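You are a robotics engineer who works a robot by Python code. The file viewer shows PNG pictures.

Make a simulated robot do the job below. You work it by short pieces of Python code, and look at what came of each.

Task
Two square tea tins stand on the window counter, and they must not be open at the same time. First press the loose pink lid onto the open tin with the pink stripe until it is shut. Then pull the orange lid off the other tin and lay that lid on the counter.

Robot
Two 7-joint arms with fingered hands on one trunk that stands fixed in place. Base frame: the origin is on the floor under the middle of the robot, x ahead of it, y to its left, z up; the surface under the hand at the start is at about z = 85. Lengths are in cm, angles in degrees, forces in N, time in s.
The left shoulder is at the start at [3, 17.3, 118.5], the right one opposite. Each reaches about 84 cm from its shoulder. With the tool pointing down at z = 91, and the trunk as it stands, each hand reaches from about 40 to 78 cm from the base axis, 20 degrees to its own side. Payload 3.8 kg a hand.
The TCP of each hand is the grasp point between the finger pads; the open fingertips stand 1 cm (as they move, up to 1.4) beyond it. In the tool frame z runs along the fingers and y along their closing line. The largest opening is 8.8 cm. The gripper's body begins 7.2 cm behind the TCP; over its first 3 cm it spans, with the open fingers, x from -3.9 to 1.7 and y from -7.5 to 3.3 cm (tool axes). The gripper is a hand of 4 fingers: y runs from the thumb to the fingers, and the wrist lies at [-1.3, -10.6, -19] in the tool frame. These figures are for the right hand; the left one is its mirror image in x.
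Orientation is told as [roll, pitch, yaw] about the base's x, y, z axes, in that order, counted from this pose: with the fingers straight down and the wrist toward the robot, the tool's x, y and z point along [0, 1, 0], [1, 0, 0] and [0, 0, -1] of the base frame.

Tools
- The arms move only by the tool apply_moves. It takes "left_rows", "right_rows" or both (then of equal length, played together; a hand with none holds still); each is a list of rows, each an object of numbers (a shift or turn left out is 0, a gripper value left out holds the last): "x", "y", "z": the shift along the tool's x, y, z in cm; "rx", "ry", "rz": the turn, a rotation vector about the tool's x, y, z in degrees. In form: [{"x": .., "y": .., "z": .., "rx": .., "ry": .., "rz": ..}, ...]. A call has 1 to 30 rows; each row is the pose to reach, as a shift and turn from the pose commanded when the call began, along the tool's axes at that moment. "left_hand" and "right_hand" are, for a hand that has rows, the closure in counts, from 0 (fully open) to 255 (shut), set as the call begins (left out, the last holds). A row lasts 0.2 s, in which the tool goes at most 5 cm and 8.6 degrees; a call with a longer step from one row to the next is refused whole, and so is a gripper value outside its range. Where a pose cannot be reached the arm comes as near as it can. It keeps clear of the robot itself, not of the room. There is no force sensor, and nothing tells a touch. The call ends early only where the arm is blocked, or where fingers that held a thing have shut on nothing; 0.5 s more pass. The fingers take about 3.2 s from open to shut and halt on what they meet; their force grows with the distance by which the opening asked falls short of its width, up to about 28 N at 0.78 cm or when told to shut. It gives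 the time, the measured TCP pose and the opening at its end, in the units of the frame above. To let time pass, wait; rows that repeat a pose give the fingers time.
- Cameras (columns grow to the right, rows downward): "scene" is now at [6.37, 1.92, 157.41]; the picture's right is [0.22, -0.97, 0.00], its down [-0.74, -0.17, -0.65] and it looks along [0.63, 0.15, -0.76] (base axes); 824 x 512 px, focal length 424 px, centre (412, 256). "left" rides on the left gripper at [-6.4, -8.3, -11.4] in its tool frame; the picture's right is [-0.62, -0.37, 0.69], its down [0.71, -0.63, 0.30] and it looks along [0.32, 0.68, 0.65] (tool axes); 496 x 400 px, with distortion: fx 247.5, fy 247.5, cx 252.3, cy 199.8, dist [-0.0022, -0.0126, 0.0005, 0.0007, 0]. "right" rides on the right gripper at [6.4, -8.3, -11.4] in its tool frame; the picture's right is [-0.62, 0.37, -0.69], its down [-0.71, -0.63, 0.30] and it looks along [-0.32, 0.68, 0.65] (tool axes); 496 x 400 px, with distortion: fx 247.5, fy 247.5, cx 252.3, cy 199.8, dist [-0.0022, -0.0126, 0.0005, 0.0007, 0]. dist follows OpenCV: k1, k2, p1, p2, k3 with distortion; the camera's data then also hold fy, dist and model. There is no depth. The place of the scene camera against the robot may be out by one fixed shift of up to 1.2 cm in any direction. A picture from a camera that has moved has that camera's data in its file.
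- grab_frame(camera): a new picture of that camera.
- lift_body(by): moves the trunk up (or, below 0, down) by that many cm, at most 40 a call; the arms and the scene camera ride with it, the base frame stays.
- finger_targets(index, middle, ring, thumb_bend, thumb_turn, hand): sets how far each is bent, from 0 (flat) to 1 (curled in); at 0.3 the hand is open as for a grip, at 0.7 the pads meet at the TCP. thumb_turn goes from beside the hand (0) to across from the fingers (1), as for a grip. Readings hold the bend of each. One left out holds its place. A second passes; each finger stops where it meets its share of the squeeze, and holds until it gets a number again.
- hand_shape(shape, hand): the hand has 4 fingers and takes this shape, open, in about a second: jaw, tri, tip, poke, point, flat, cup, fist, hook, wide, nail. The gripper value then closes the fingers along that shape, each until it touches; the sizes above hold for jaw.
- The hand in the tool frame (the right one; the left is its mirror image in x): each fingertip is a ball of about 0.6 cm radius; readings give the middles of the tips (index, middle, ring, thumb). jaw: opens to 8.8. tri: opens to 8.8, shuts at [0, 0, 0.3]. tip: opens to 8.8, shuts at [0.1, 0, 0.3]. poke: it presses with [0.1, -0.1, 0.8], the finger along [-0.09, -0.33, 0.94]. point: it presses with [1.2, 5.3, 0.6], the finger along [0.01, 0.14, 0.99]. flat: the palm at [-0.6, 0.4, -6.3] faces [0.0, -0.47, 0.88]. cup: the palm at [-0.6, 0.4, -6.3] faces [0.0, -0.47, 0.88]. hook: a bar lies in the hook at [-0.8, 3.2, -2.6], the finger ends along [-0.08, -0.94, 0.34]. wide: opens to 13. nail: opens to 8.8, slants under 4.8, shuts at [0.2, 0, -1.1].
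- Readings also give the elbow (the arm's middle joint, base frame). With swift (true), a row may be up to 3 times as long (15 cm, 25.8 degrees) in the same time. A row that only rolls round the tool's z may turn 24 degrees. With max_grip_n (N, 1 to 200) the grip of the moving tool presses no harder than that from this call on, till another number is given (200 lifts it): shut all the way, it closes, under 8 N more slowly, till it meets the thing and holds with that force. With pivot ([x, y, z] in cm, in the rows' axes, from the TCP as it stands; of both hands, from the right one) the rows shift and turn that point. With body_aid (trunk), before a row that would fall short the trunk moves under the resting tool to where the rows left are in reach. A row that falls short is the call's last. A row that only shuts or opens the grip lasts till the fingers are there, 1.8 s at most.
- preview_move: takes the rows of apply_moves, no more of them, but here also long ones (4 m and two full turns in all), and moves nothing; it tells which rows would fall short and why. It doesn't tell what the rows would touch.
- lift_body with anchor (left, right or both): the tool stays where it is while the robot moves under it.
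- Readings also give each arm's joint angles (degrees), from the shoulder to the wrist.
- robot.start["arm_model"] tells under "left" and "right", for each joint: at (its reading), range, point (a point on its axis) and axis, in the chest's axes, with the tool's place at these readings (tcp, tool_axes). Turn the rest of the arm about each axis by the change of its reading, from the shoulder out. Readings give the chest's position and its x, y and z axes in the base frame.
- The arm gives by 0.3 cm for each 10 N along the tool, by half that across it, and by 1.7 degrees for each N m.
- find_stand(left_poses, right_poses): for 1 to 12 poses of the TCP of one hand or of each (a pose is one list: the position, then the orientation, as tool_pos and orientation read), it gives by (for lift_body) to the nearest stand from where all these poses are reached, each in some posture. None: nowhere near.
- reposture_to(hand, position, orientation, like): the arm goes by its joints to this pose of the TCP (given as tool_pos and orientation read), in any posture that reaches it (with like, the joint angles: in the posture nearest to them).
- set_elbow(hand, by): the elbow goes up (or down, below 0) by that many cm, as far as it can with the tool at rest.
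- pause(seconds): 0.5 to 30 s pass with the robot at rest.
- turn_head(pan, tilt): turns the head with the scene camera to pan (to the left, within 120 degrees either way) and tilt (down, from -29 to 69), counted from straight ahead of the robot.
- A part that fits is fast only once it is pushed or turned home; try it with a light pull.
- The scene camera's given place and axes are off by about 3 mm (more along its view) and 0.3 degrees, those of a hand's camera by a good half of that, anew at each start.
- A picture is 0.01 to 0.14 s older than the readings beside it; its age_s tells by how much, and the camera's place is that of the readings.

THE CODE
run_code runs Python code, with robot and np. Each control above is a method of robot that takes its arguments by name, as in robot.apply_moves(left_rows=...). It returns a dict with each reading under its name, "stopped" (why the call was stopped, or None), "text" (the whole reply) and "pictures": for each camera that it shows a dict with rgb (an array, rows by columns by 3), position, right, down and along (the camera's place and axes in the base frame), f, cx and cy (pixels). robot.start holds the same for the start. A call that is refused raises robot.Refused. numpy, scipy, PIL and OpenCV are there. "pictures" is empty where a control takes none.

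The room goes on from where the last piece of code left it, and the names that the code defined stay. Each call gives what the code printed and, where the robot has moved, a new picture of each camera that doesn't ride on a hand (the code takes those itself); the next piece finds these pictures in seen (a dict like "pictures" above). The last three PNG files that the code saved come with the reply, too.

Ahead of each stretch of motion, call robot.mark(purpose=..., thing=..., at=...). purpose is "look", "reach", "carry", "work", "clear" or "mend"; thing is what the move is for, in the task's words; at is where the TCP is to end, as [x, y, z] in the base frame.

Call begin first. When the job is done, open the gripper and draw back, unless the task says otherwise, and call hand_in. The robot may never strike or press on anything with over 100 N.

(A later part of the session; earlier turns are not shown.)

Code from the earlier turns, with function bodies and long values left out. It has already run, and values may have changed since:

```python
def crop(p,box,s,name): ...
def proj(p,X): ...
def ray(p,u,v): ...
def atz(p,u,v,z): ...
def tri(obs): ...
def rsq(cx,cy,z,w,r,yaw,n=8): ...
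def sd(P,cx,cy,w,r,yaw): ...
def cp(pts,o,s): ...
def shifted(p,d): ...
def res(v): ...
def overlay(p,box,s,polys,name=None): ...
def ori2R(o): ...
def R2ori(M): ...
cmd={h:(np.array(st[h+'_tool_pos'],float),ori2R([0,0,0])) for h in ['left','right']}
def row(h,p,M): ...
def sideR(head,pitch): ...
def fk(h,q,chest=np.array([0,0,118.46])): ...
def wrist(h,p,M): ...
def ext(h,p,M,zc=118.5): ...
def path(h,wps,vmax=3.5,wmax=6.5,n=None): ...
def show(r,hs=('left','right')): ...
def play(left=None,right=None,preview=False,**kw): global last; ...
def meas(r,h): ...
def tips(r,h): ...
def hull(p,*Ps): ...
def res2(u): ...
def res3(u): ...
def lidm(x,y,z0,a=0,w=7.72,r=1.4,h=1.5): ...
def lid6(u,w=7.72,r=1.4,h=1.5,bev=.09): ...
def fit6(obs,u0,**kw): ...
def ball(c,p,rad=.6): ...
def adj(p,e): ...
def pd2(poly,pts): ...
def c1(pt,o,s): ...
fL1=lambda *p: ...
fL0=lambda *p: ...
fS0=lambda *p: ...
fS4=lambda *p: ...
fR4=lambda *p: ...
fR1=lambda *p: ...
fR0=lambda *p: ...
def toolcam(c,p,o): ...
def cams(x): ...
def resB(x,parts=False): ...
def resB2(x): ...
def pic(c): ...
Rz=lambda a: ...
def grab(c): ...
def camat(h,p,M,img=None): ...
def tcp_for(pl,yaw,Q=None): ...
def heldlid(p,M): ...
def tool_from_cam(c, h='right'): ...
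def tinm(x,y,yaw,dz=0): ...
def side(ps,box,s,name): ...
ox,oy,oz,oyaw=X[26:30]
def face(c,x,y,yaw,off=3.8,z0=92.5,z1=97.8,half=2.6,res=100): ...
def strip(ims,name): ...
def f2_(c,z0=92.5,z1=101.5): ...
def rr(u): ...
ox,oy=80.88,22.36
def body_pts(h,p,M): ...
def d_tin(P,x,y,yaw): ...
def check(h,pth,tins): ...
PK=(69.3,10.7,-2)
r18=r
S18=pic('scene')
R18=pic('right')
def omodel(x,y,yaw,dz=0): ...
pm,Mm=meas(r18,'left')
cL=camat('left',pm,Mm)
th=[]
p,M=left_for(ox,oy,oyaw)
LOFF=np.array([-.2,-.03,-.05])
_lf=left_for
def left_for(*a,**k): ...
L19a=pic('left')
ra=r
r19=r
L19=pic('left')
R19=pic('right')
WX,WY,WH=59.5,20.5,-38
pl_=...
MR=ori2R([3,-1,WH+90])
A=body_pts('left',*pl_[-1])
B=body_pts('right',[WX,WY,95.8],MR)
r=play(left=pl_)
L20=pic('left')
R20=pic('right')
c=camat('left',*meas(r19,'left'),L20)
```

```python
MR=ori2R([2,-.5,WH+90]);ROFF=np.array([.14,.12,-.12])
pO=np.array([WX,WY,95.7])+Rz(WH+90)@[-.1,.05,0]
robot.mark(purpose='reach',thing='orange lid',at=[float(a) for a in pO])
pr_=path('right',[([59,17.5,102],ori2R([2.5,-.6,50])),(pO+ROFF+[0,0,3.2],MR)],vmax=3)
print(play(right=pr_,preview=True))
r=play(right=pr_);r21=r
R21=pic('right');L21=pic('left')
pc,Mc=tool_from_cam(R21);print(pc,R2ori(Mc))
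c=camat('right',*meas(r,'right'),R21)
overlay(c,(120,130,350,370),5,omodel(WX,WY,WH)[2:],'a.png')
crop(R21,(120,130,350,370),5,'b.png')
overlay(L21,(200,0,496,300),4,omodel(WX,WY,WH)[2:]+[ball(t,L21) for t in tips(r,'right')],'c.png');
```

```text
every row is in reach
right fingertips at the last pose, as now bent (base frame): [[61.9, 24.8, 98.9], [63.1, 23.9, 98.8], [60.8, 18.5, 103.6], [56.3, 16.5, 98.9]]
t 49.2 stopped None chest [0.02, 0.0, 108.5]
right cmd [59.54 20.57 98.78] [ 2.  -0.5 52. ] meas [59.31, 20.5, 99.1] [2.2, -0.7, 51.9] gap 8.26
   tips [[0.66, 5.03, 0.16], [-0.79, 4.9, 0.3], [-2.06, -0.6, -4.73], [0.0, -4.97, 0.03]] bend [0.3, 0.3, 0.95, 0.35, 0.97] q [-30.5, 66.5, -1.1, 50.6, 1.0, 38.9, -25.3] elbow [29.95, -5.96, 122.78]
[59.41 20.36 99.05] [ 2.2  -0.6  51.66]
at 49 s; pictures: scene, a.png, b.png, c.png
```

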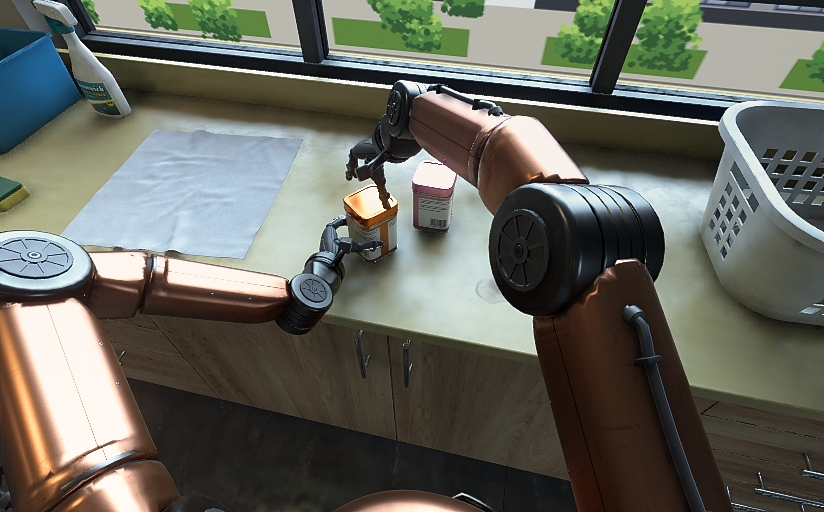

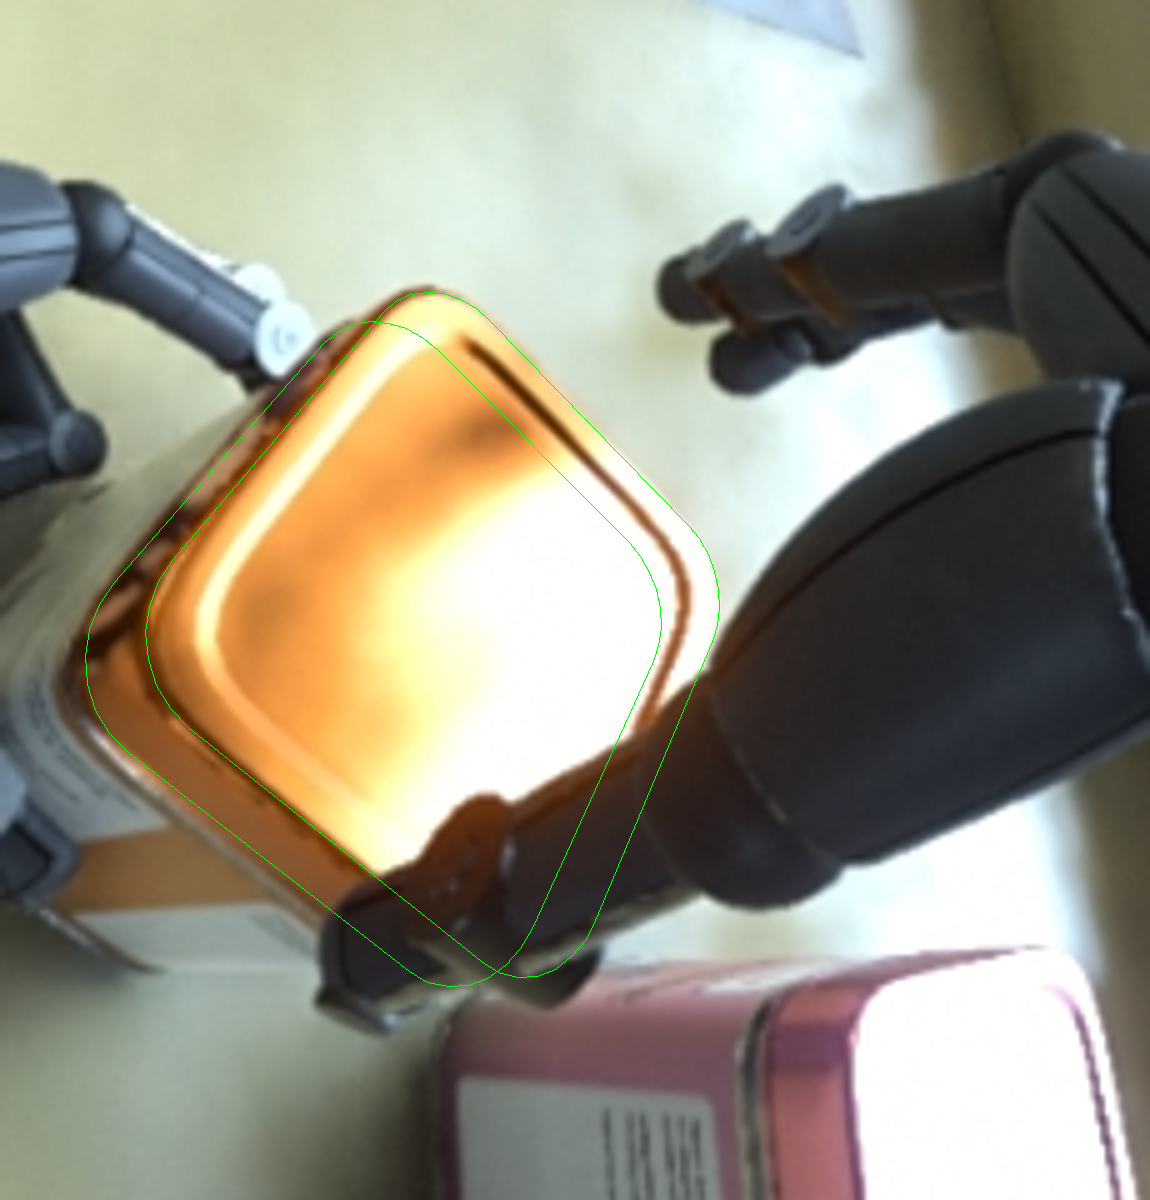

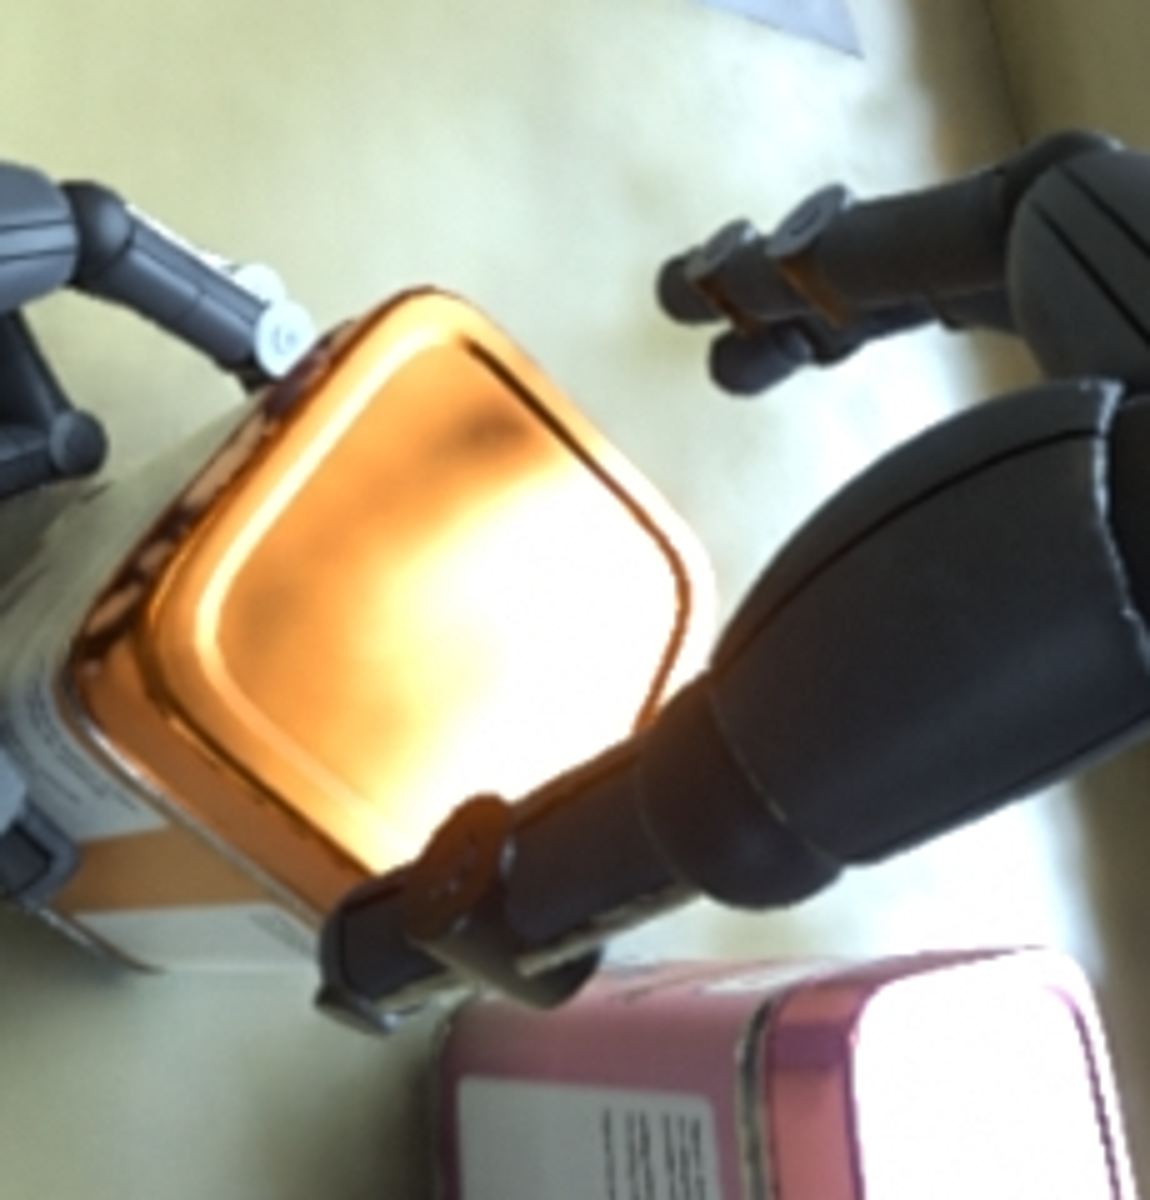

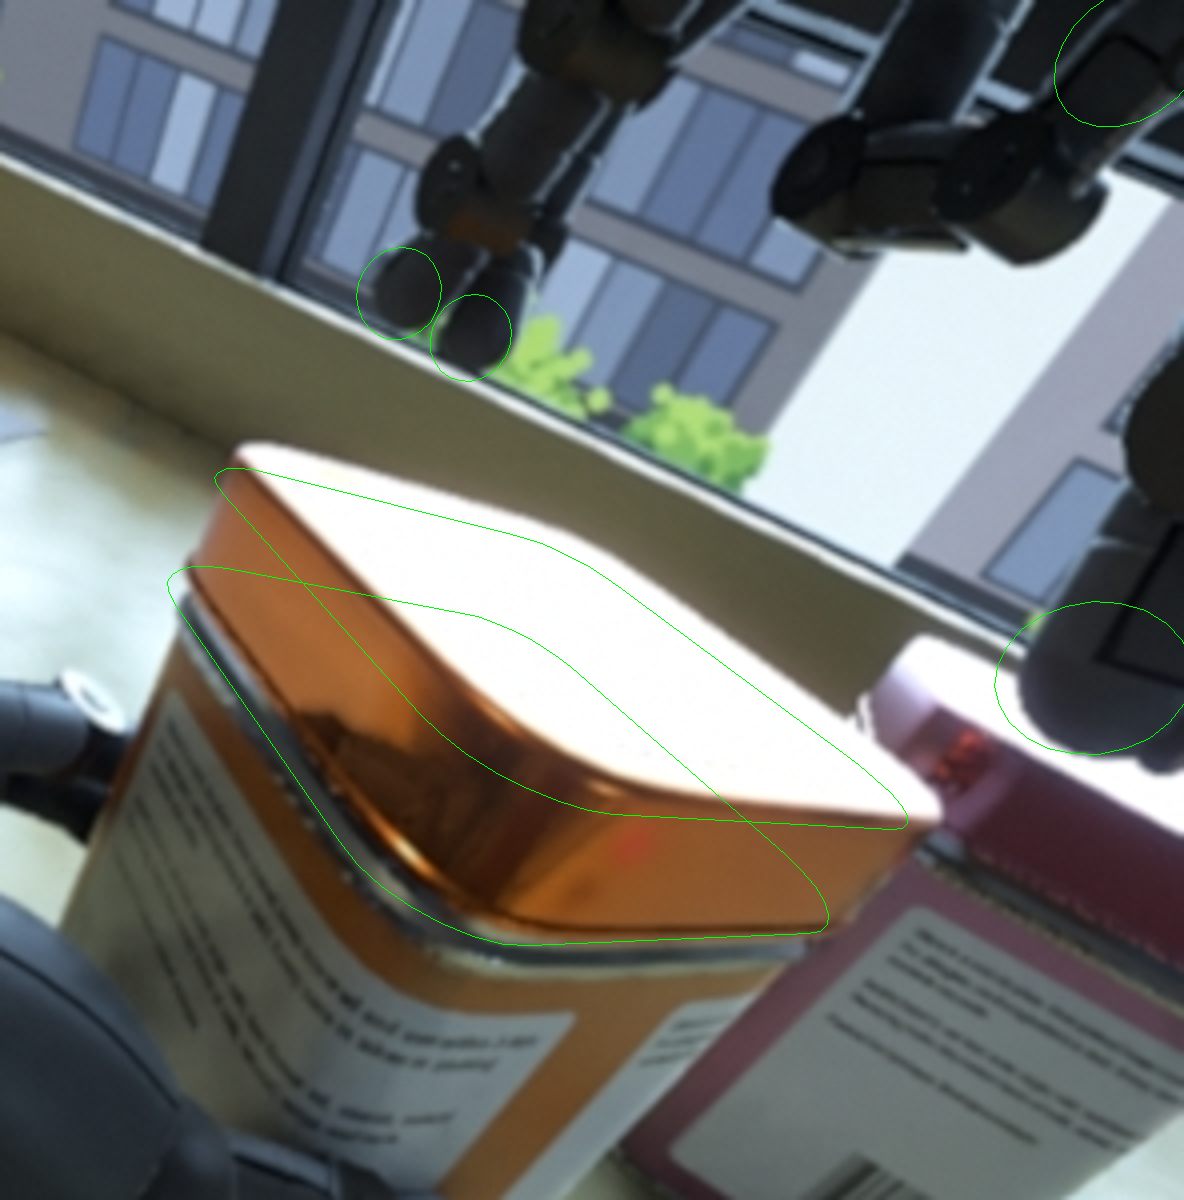

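```python
pG=np.array([59.54,20.62,95.47])
r=play(right=path('right',[(pG,MR)],vmax=1.4))
r=play(right=[(pG,MR)],left=[cmd['left']],right_hand=255,max_grip_n=24);r22=r
R22=pic('right');L22=pic('left');S22=pic('scene')
print((tips(r,'right')-[WX,WY,0])@Rz(WH))
c=camat('right',*meas(r,'right'),R22)
overlay(c,(60,100,350,370),4,omodel(WX,WY,WH)[2:],'a.png')
crop(L22,(160,60,496,380),3,'b.png')
```

```text
t 50.8 stopped None chest [0.01, -0.01, 108.5]
right cmd [59.54 20.62 95.47] [ 2.  -0.5 52. ] meas [59.46, 20.45, 95.78] [2.3, -0.8, 51.9] gap 8.26
   tips [[0.66, 5.03, 0.16], [-0.79, 4.9, 0.3], [-2.06, -0.6, -4.73], [0.0, -4.97, 0.03]] bend [0.3, 0.3, 0.95, 0.35, 0.97] q [-29.3, 68.6, -0.5, 52.6, 1.0, 34.7, -26.4] elbow [30.48, -5.99, 121.62]
t 51.9 stopped None chest [0.01, -0.01, 108.5]
left cmd [58.07 21.3  89.65] [-70.   0.  52.] meas [58.09, 21.24, 89.78] [-70.0, 0.2, 52.0] gap 6.69
   tips [[-0.73, 4.07, 0.31], [0.75, 3.97, 0.35], [2.1, -0.27, -5.49], [0.02, -3.95, 0.3]] bend [0.39, 0.39, 1.0, 0.44, 0.98] q [54.9, 62.1, 44.0, 119.6, -11.0, -57.1, 19.8] elbow [21.98, 43.21, 112.63]
right cmd [59.54 20.62 95.47] [ 2.  -0.5 52. ] meas [59.44, 20.42, 95.77] [2.2, -0.7, 51.9] gap 7.56
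   tips [[0.67, 4.55, 0.27], [-0.71, 4.44, 0.33], [-2.12, -0.65, -5.05], [0.03, -4.27, 0.21]] bend [0.35, 0.34, 0.98, 0.43, 0.98] q [-29.3, 68.6, -0.6, 52.7, 1.0, 34.7, -26.3] elbow [30.48, -5.99, 121.62]
[[ -0.67   4.45  95.58]
 [  0.71   4.34  95.47]
 [  2.31  -0.81 100.73]
 [ -0.04  -4.37  95.51]]
at 52 s; pictures: scene, a.png, b.png
```

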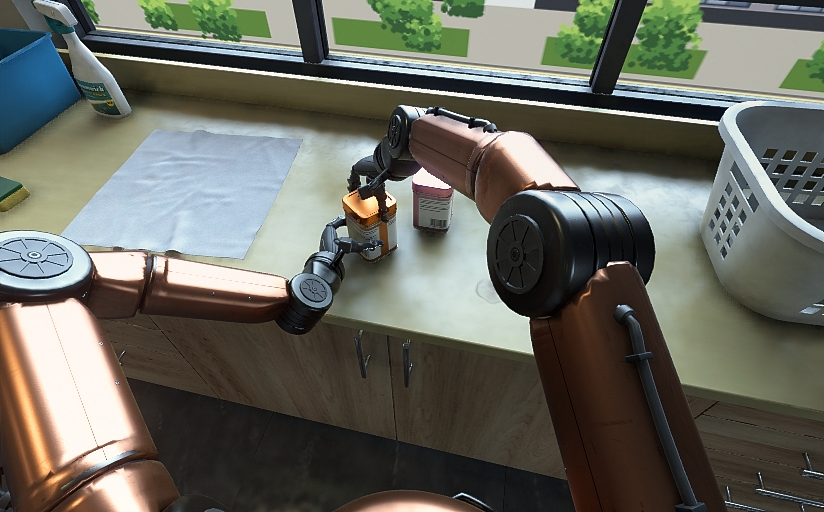

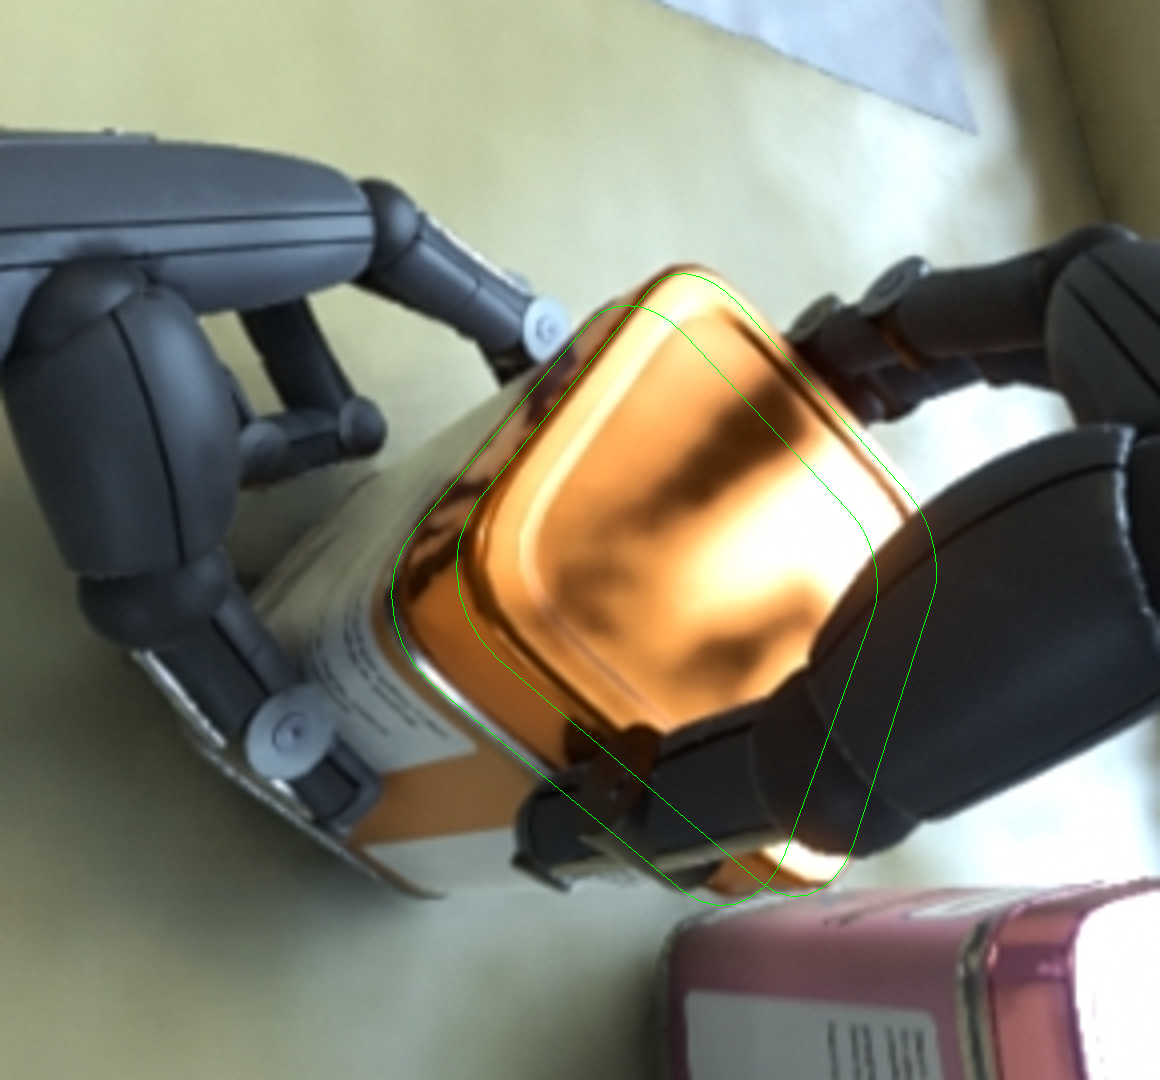

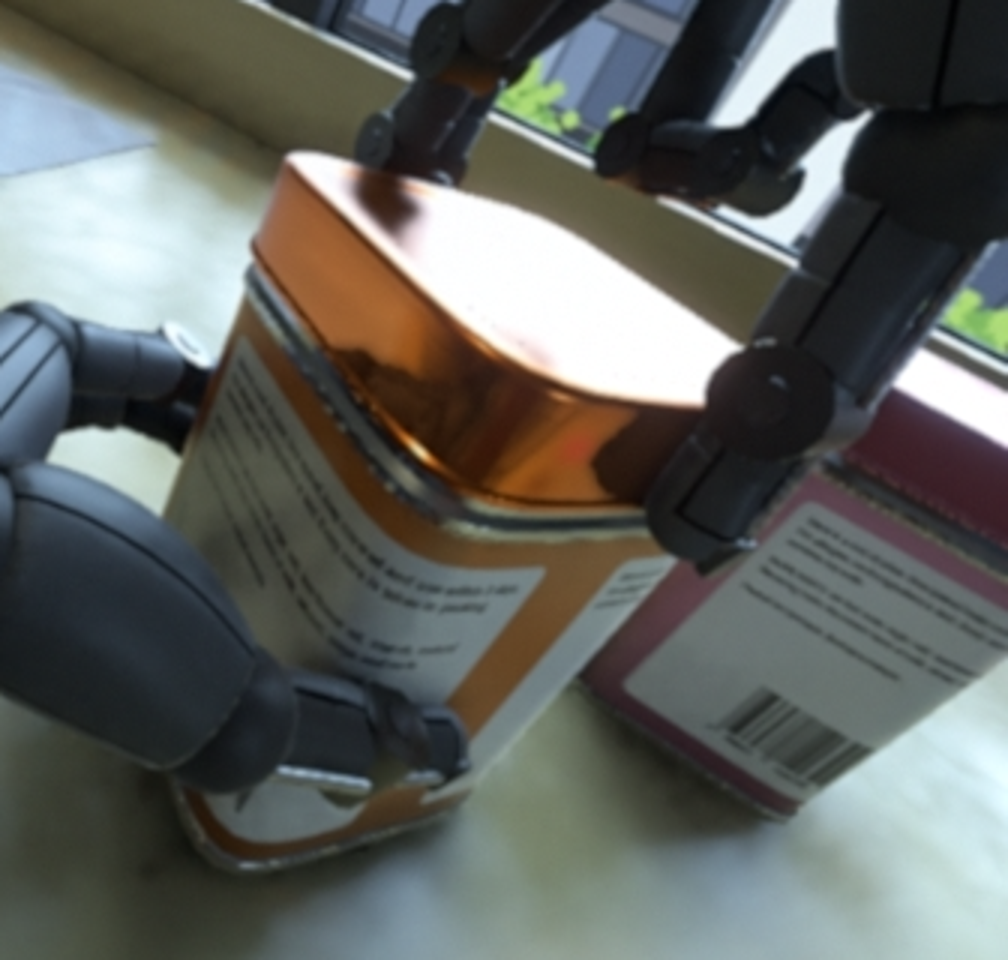

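```python
robot.mark(purpose='work',thing='orange lid',at=[59.5,20.6,98.5])
pL,ML=cmd['left']
ds=np.array([.15,.4,.7,1.0,1.3,1.6,1.8])
r=play(right=[(pG+[0,0,d],MR) for d in ds],left=[(pL-[0,0,d*.12],ML) for d in ds]);r23=r
R23=pic('right');L23=pic('left');S23=pic('scene')
c=camat('right',*meas(r22,'right'),R23)
overlay(c,(60,100,350,370),4,omodel(WX,WY,WH)[2:],'a.png')
crop(L23,(160,60,496,380),3,'b.png')
```

```text
t 53.7 stopped None chest [-0.02, -0.02, 108.5]
left cmd [58.07 21.3  89.44] [-70.   0.  52.] meas [58.2, 21.26, 89.7] [-70.1, -0.1, 52.0] gap 6.7
   tips [[-0.76, 4.07, 0.34], [0.66, 3.97, 0.32], [2.1, -0.27, -5.49], [0.03, -4.07, 0.3]] bend [0.39, 0.39, 1.0, 0.44, 0.99] q [54.9, 62.4, 43.8, 119.5, -11.5, -57.1, 19.9] elbow [22.09, 43.07, 112.46]
right cmd [59.54 20.62 97.27] [ 2.  -0.5 52. ] meas [59.36, 20.44, 97.65] [2.2, -0.8, 51.9] gap 7.57
   tips [[0.7, 4.66, 0.34], [-0.71, 4.44, 0.33], [-2.07, -0.37, -5.5], [0.03, -4.27, 0.21]] bend [0.34, 0.34, 1.0, 0.43, 0.98] q [-29.8, 67.5, -0.7, 51.5, 0.9, 36.9, -25.8] elbow [30.14, -5.36, 122.22]
at 54 s; pictures: scene, a.png, b.png
```

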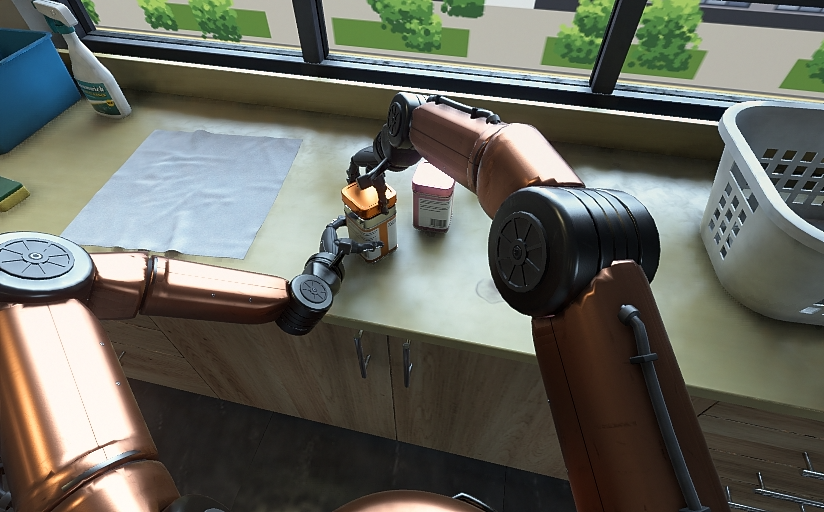

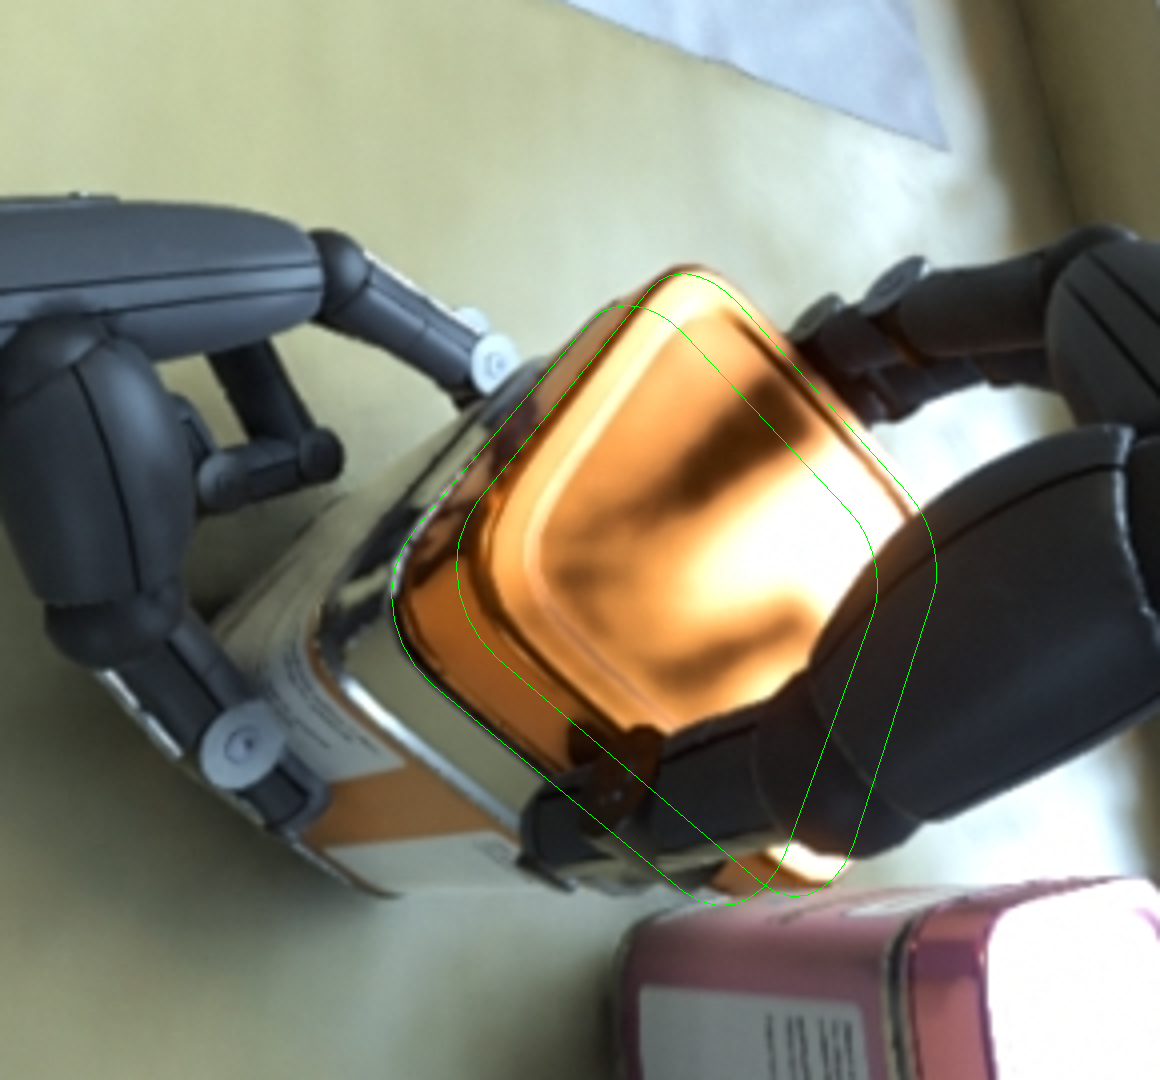

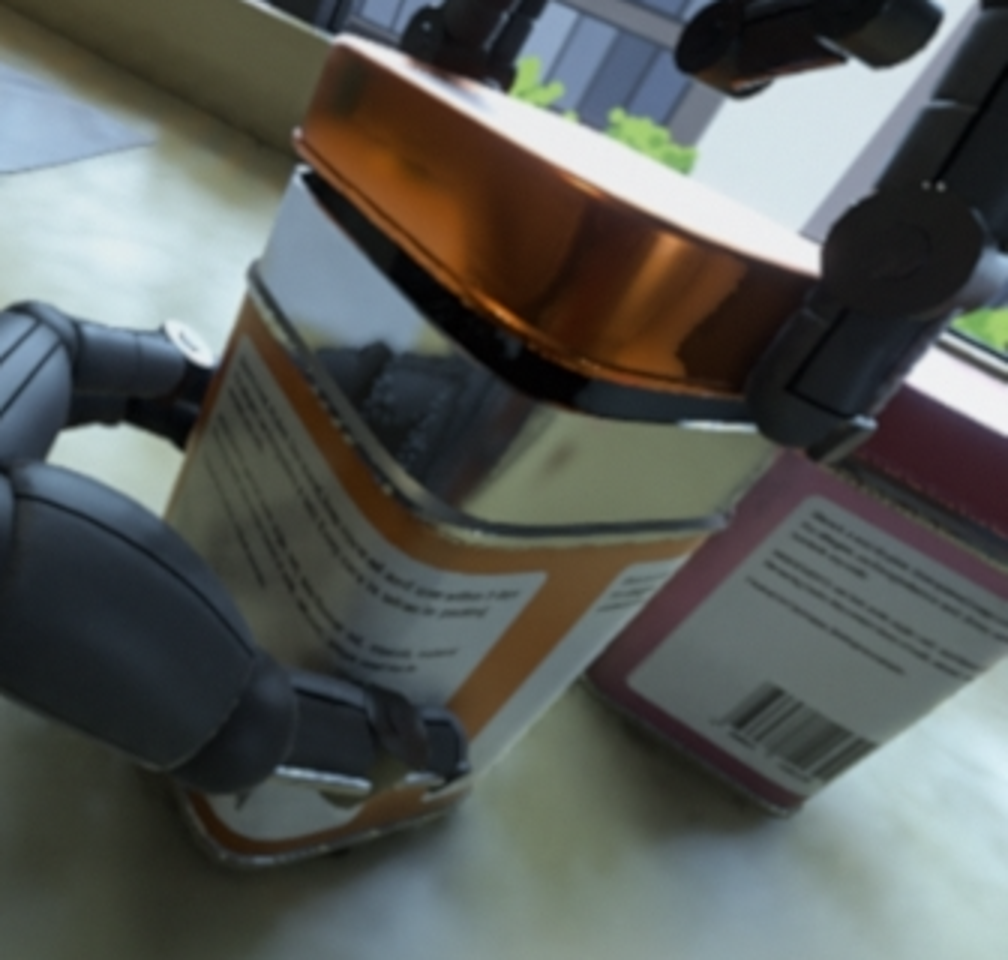

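```python
MD=ori2R([2,-.5,25]);pD=np.array([56,6.3,85.82])
pr_=path('right',[(pG+[0,-.3,4.0],MR),([57.5,11.5,99.3],ori2R([2,-.5,37])),([56.1,6.8,93],ori2R([2,-.5,27])),(pD+[0,0,.7],MD)],vmax=2.8)+[(pD+[0,0,.3],MD),(pD,MD)]
A=body_pts('left',*cmd['left'])
print(min(np.linalg.norm(P-Q_)-r1-r2 for b in pr_ for P,r1 in A.values() for Q_,r2 in body_pts('right',*b).values()))
check('right',pr_[3:],[PK,(WX,WY,WH)])
def lidclear(p,M):
    P=rsq(p[0],p[1],p[2]-.8,7.8,1.4,R2ori(M)[2]);return [round(min(d_tin(q,*t) for q in P),1) for t in (PK,(WX,WY,WH))]
print(np.array([lidclear(*b) for b in pr_]).T);print(play(right=pr_,preview=True))
```

```text
5.666577453531735
{'thumb': array([ 9.87,  4.48, -0.05]), 'fingers': array([ 3.08,  1.12, -0.86]), 'thenar': array([10.33,  7.16,  4.77]), 'palm': array([6.28, 7.79, 5.76]), 'flange': array([11.59, 12.07,  9.79]), 'wrist': array([16.  , 16.  , 14.15]), 'cam': array([18.27, 12.82, 10.94])}
[[5.1 5.4 5.2 3.6 3.2 3.6 3.6 4.3 4.9 5.1 5.2 5.2 5.3 5.3 5.3]
 [0.4 1.9 2.1 2.  2.  1.9 2.1 3.7 4.6 4.9 5.  5.1 5.1 5.1 5.1]]
every row is in reach
right fingertips at the last pose, as now bent (base frame): [[59.7, 8.8, 85.8], [60.2, 7.5, 85.7], [56.4, 3.9, 91.4], [52.0, 4.4, 85.8]]
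at 54 s; pictures: scene
```

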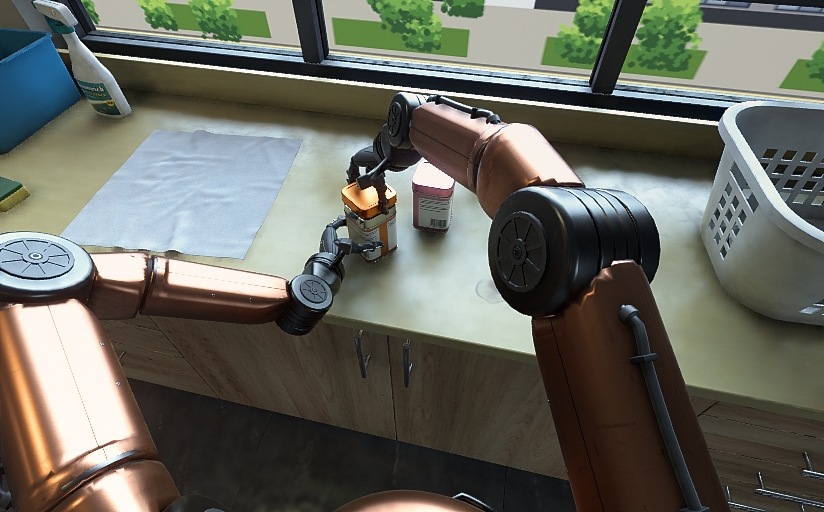

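```python
robot.mark(purpose='carry',thing='orange lid',at=[float(a) for a in pD])
r=play(right=pr_,max_grip_n=12);r24=r
R24=pic('right');S24=pic('scene');L24=pic('left')
p,M=meas(r,'right')
c=camat('right',*meas(r22,'right'),R24)
overlay(c,(60,100,350,370),4,omodel(WX,WY,WH)[2:],'a.png')
crop(L24,(0,0,496,400),2,'b.png')
```

```text
t 57.1 stopped None chest [-0.02, -0.02, 108.5]
right cmd [56.    6.3  85.82] [ 2.  -0.5 25. ] meas [55.87, 6.22, 86.06] [2.1, -0.4, 24.9] gap 7.65
   tips [[0.77, 4.58, 0.33], [-0.71, 4.44, 0.33], [-2.07, -0.37, -5.5], [0.12, -4.56, 0.13]] bend [0.34, 0.34, 1.0, 0.39, 0.98] q [-30.5, 57.7, -16.2, 94.4, 2.3, -0.9, -7.0] elbow [28.66, -9.13, 127.13]
at 57 s; pictures: scene, a.png, b.png
```

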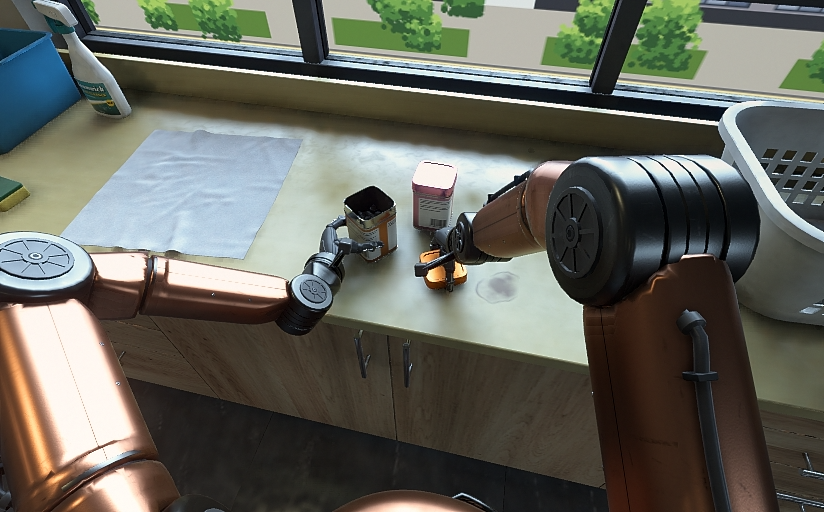

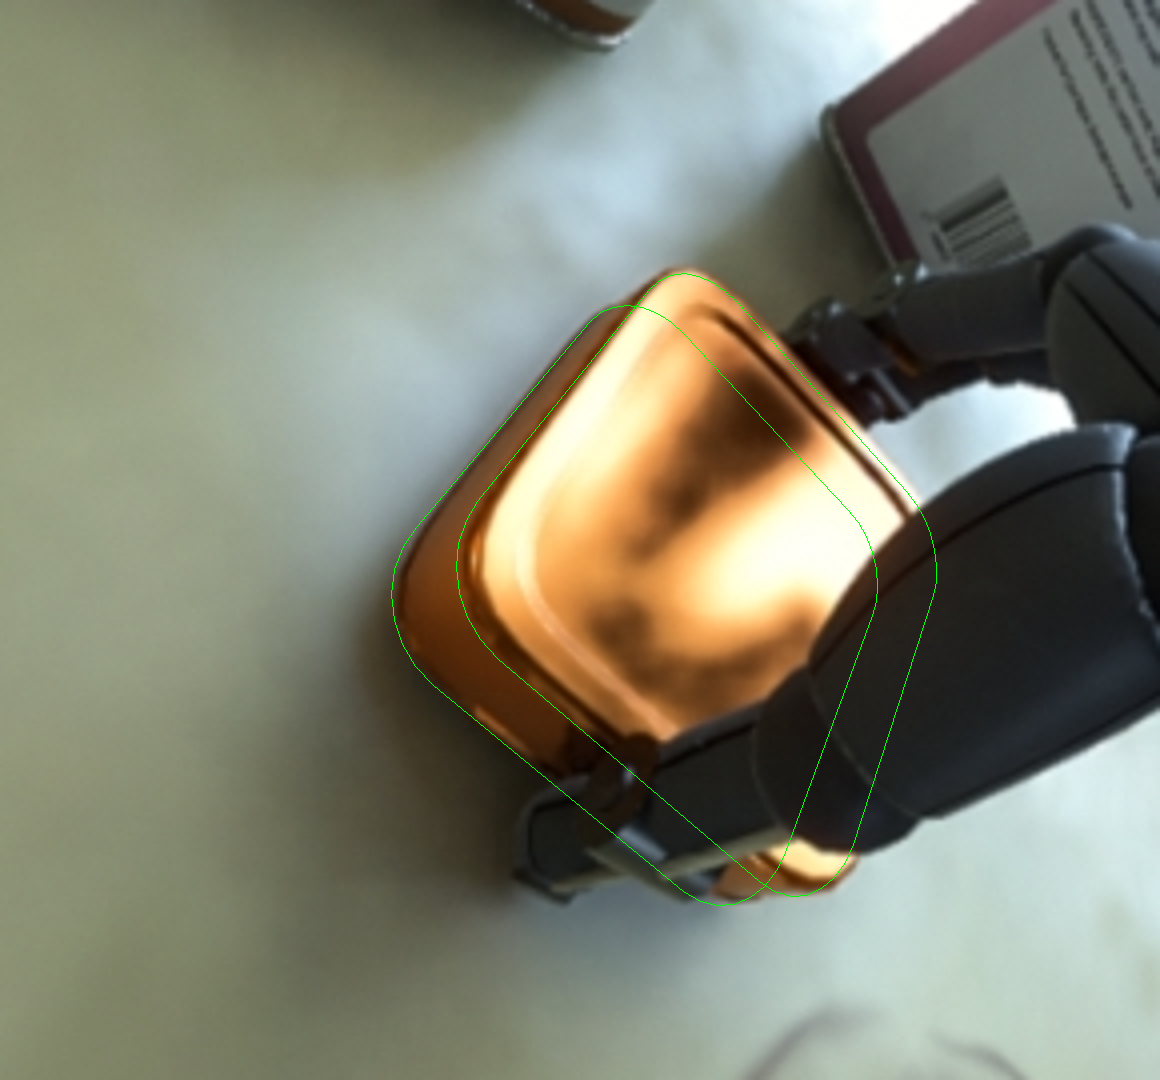

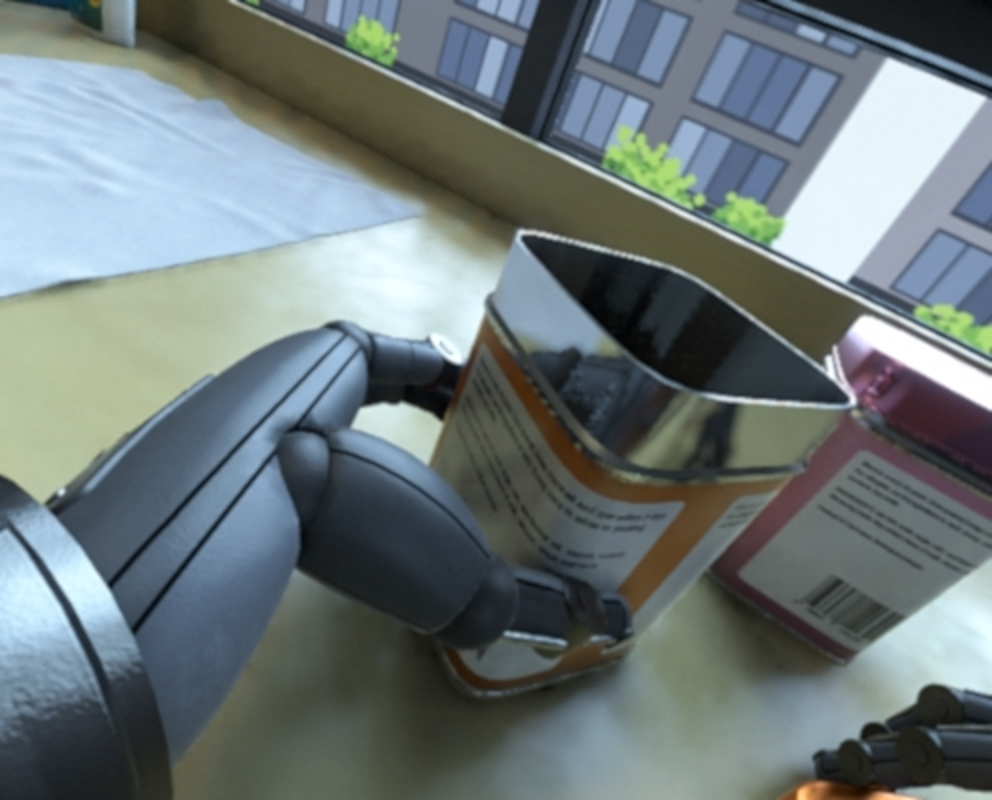

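```python
robot.mark(purpose='clear',thing='orange lid',at=[51,-8,105])
r=play(right=[(pD,MD)],right_hand=0)
r=play(right=path('right',[(pD+[0,0,4],MD),([51,-8,105],ori2R([0,0,20]))],vmax=3.2))
pl_=path('left',[left_for(WX+1,WY+.5,WH+1,1.5),left_for(70,24,-27,2.0),left_for(ox-.5,oy+.2,oyaw,1.4),left_for(ox,oy,oyaw,-0.12)],vmax=2.1)
robot.mark(purpose='carry',thing='opened orange tin',at=[float(a) for a in pl_[-1][0]])
r=play(left=pl_,max_grip_n=15);r25=r
L25=pic('left');S25=pic('scene');R25=pic('right')
c=camat('left',*meas(r,'left'),L25)
overlay(c,(160,90,480,380),3,tinm(ox,oy,oyaw),'a.png')
overlay(S25,(330,100,530,310),5,tinm(ox,oy,oyaw),'b.png')
crop(R25,(0,0,496,400),2,'c.png')
```

```text
t 58.7 stopped None chest [-0.02, -0.02, 108.5]
right cmd [56.    6.3  85.82] [ 2.  -0.5 25. ] meas [55.88, 6.21, 86.09] [2.1, -0.4, 24.9] gap 8.77
   tips [[0.69, 4.88, 0.18], [-0.77, 4.97, 0.31], [-2.11, -0.59, -4.7], [0.05, -5.01, 0.09]] bend [0.3, 0.3, 0.96, 0.3, 0.97] q [-30.5, 57.7, -16.2, 94.4, 2.3, -0.9, -7.0] elbow [28.59, -9.17, 126.7]
t 61.5 stopped None chest [-0.02, -0.02, 108.47]
right cmd [ 51.  -8. 105.] [ 0.  0. 20.] meas [50.83, -8.08, 105.17] [0.4, 0.0, 20.0] gap 8.77
   tips [[0.69, 4.88, 0.18], [-0.77, 4.97, 0.31], [-2.11, -0.59, -4.7], [0.05, -5.01, 0.09]] bend [0.3, 0.3, 0.95, 0.3, 0.97] q [-40.0, 22.3, -32.1, 109.2, -0.2, 18.9, -12.6] elbow [15.35, -19.52, 138.46]
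t 65.0 stopped None chest [-0.07, 0.03, 108.36]
left cmd [79.26 22.78 89.53] [-70.     0.    68.69] meas [79.39, 22.89, 89.81] [-70.1, 0.2, 68.8] gap 6.69
   tips [[-0.72, 4.0, 0.37], [0.67, 4.12, 0.28], [2.1, -0.27, -5.49], [0.08, -3.98, 0.19]] bend [0.39, 0.39, 1.0, 0.43, 0.99] q [25.8, 79.9, 41.0, 60.5, 13.4, -44.0, 9.2] elbow [33.11, 29.88, 107.4]
at 65 s; pictures: scene, a.png, b.png, c.png
```

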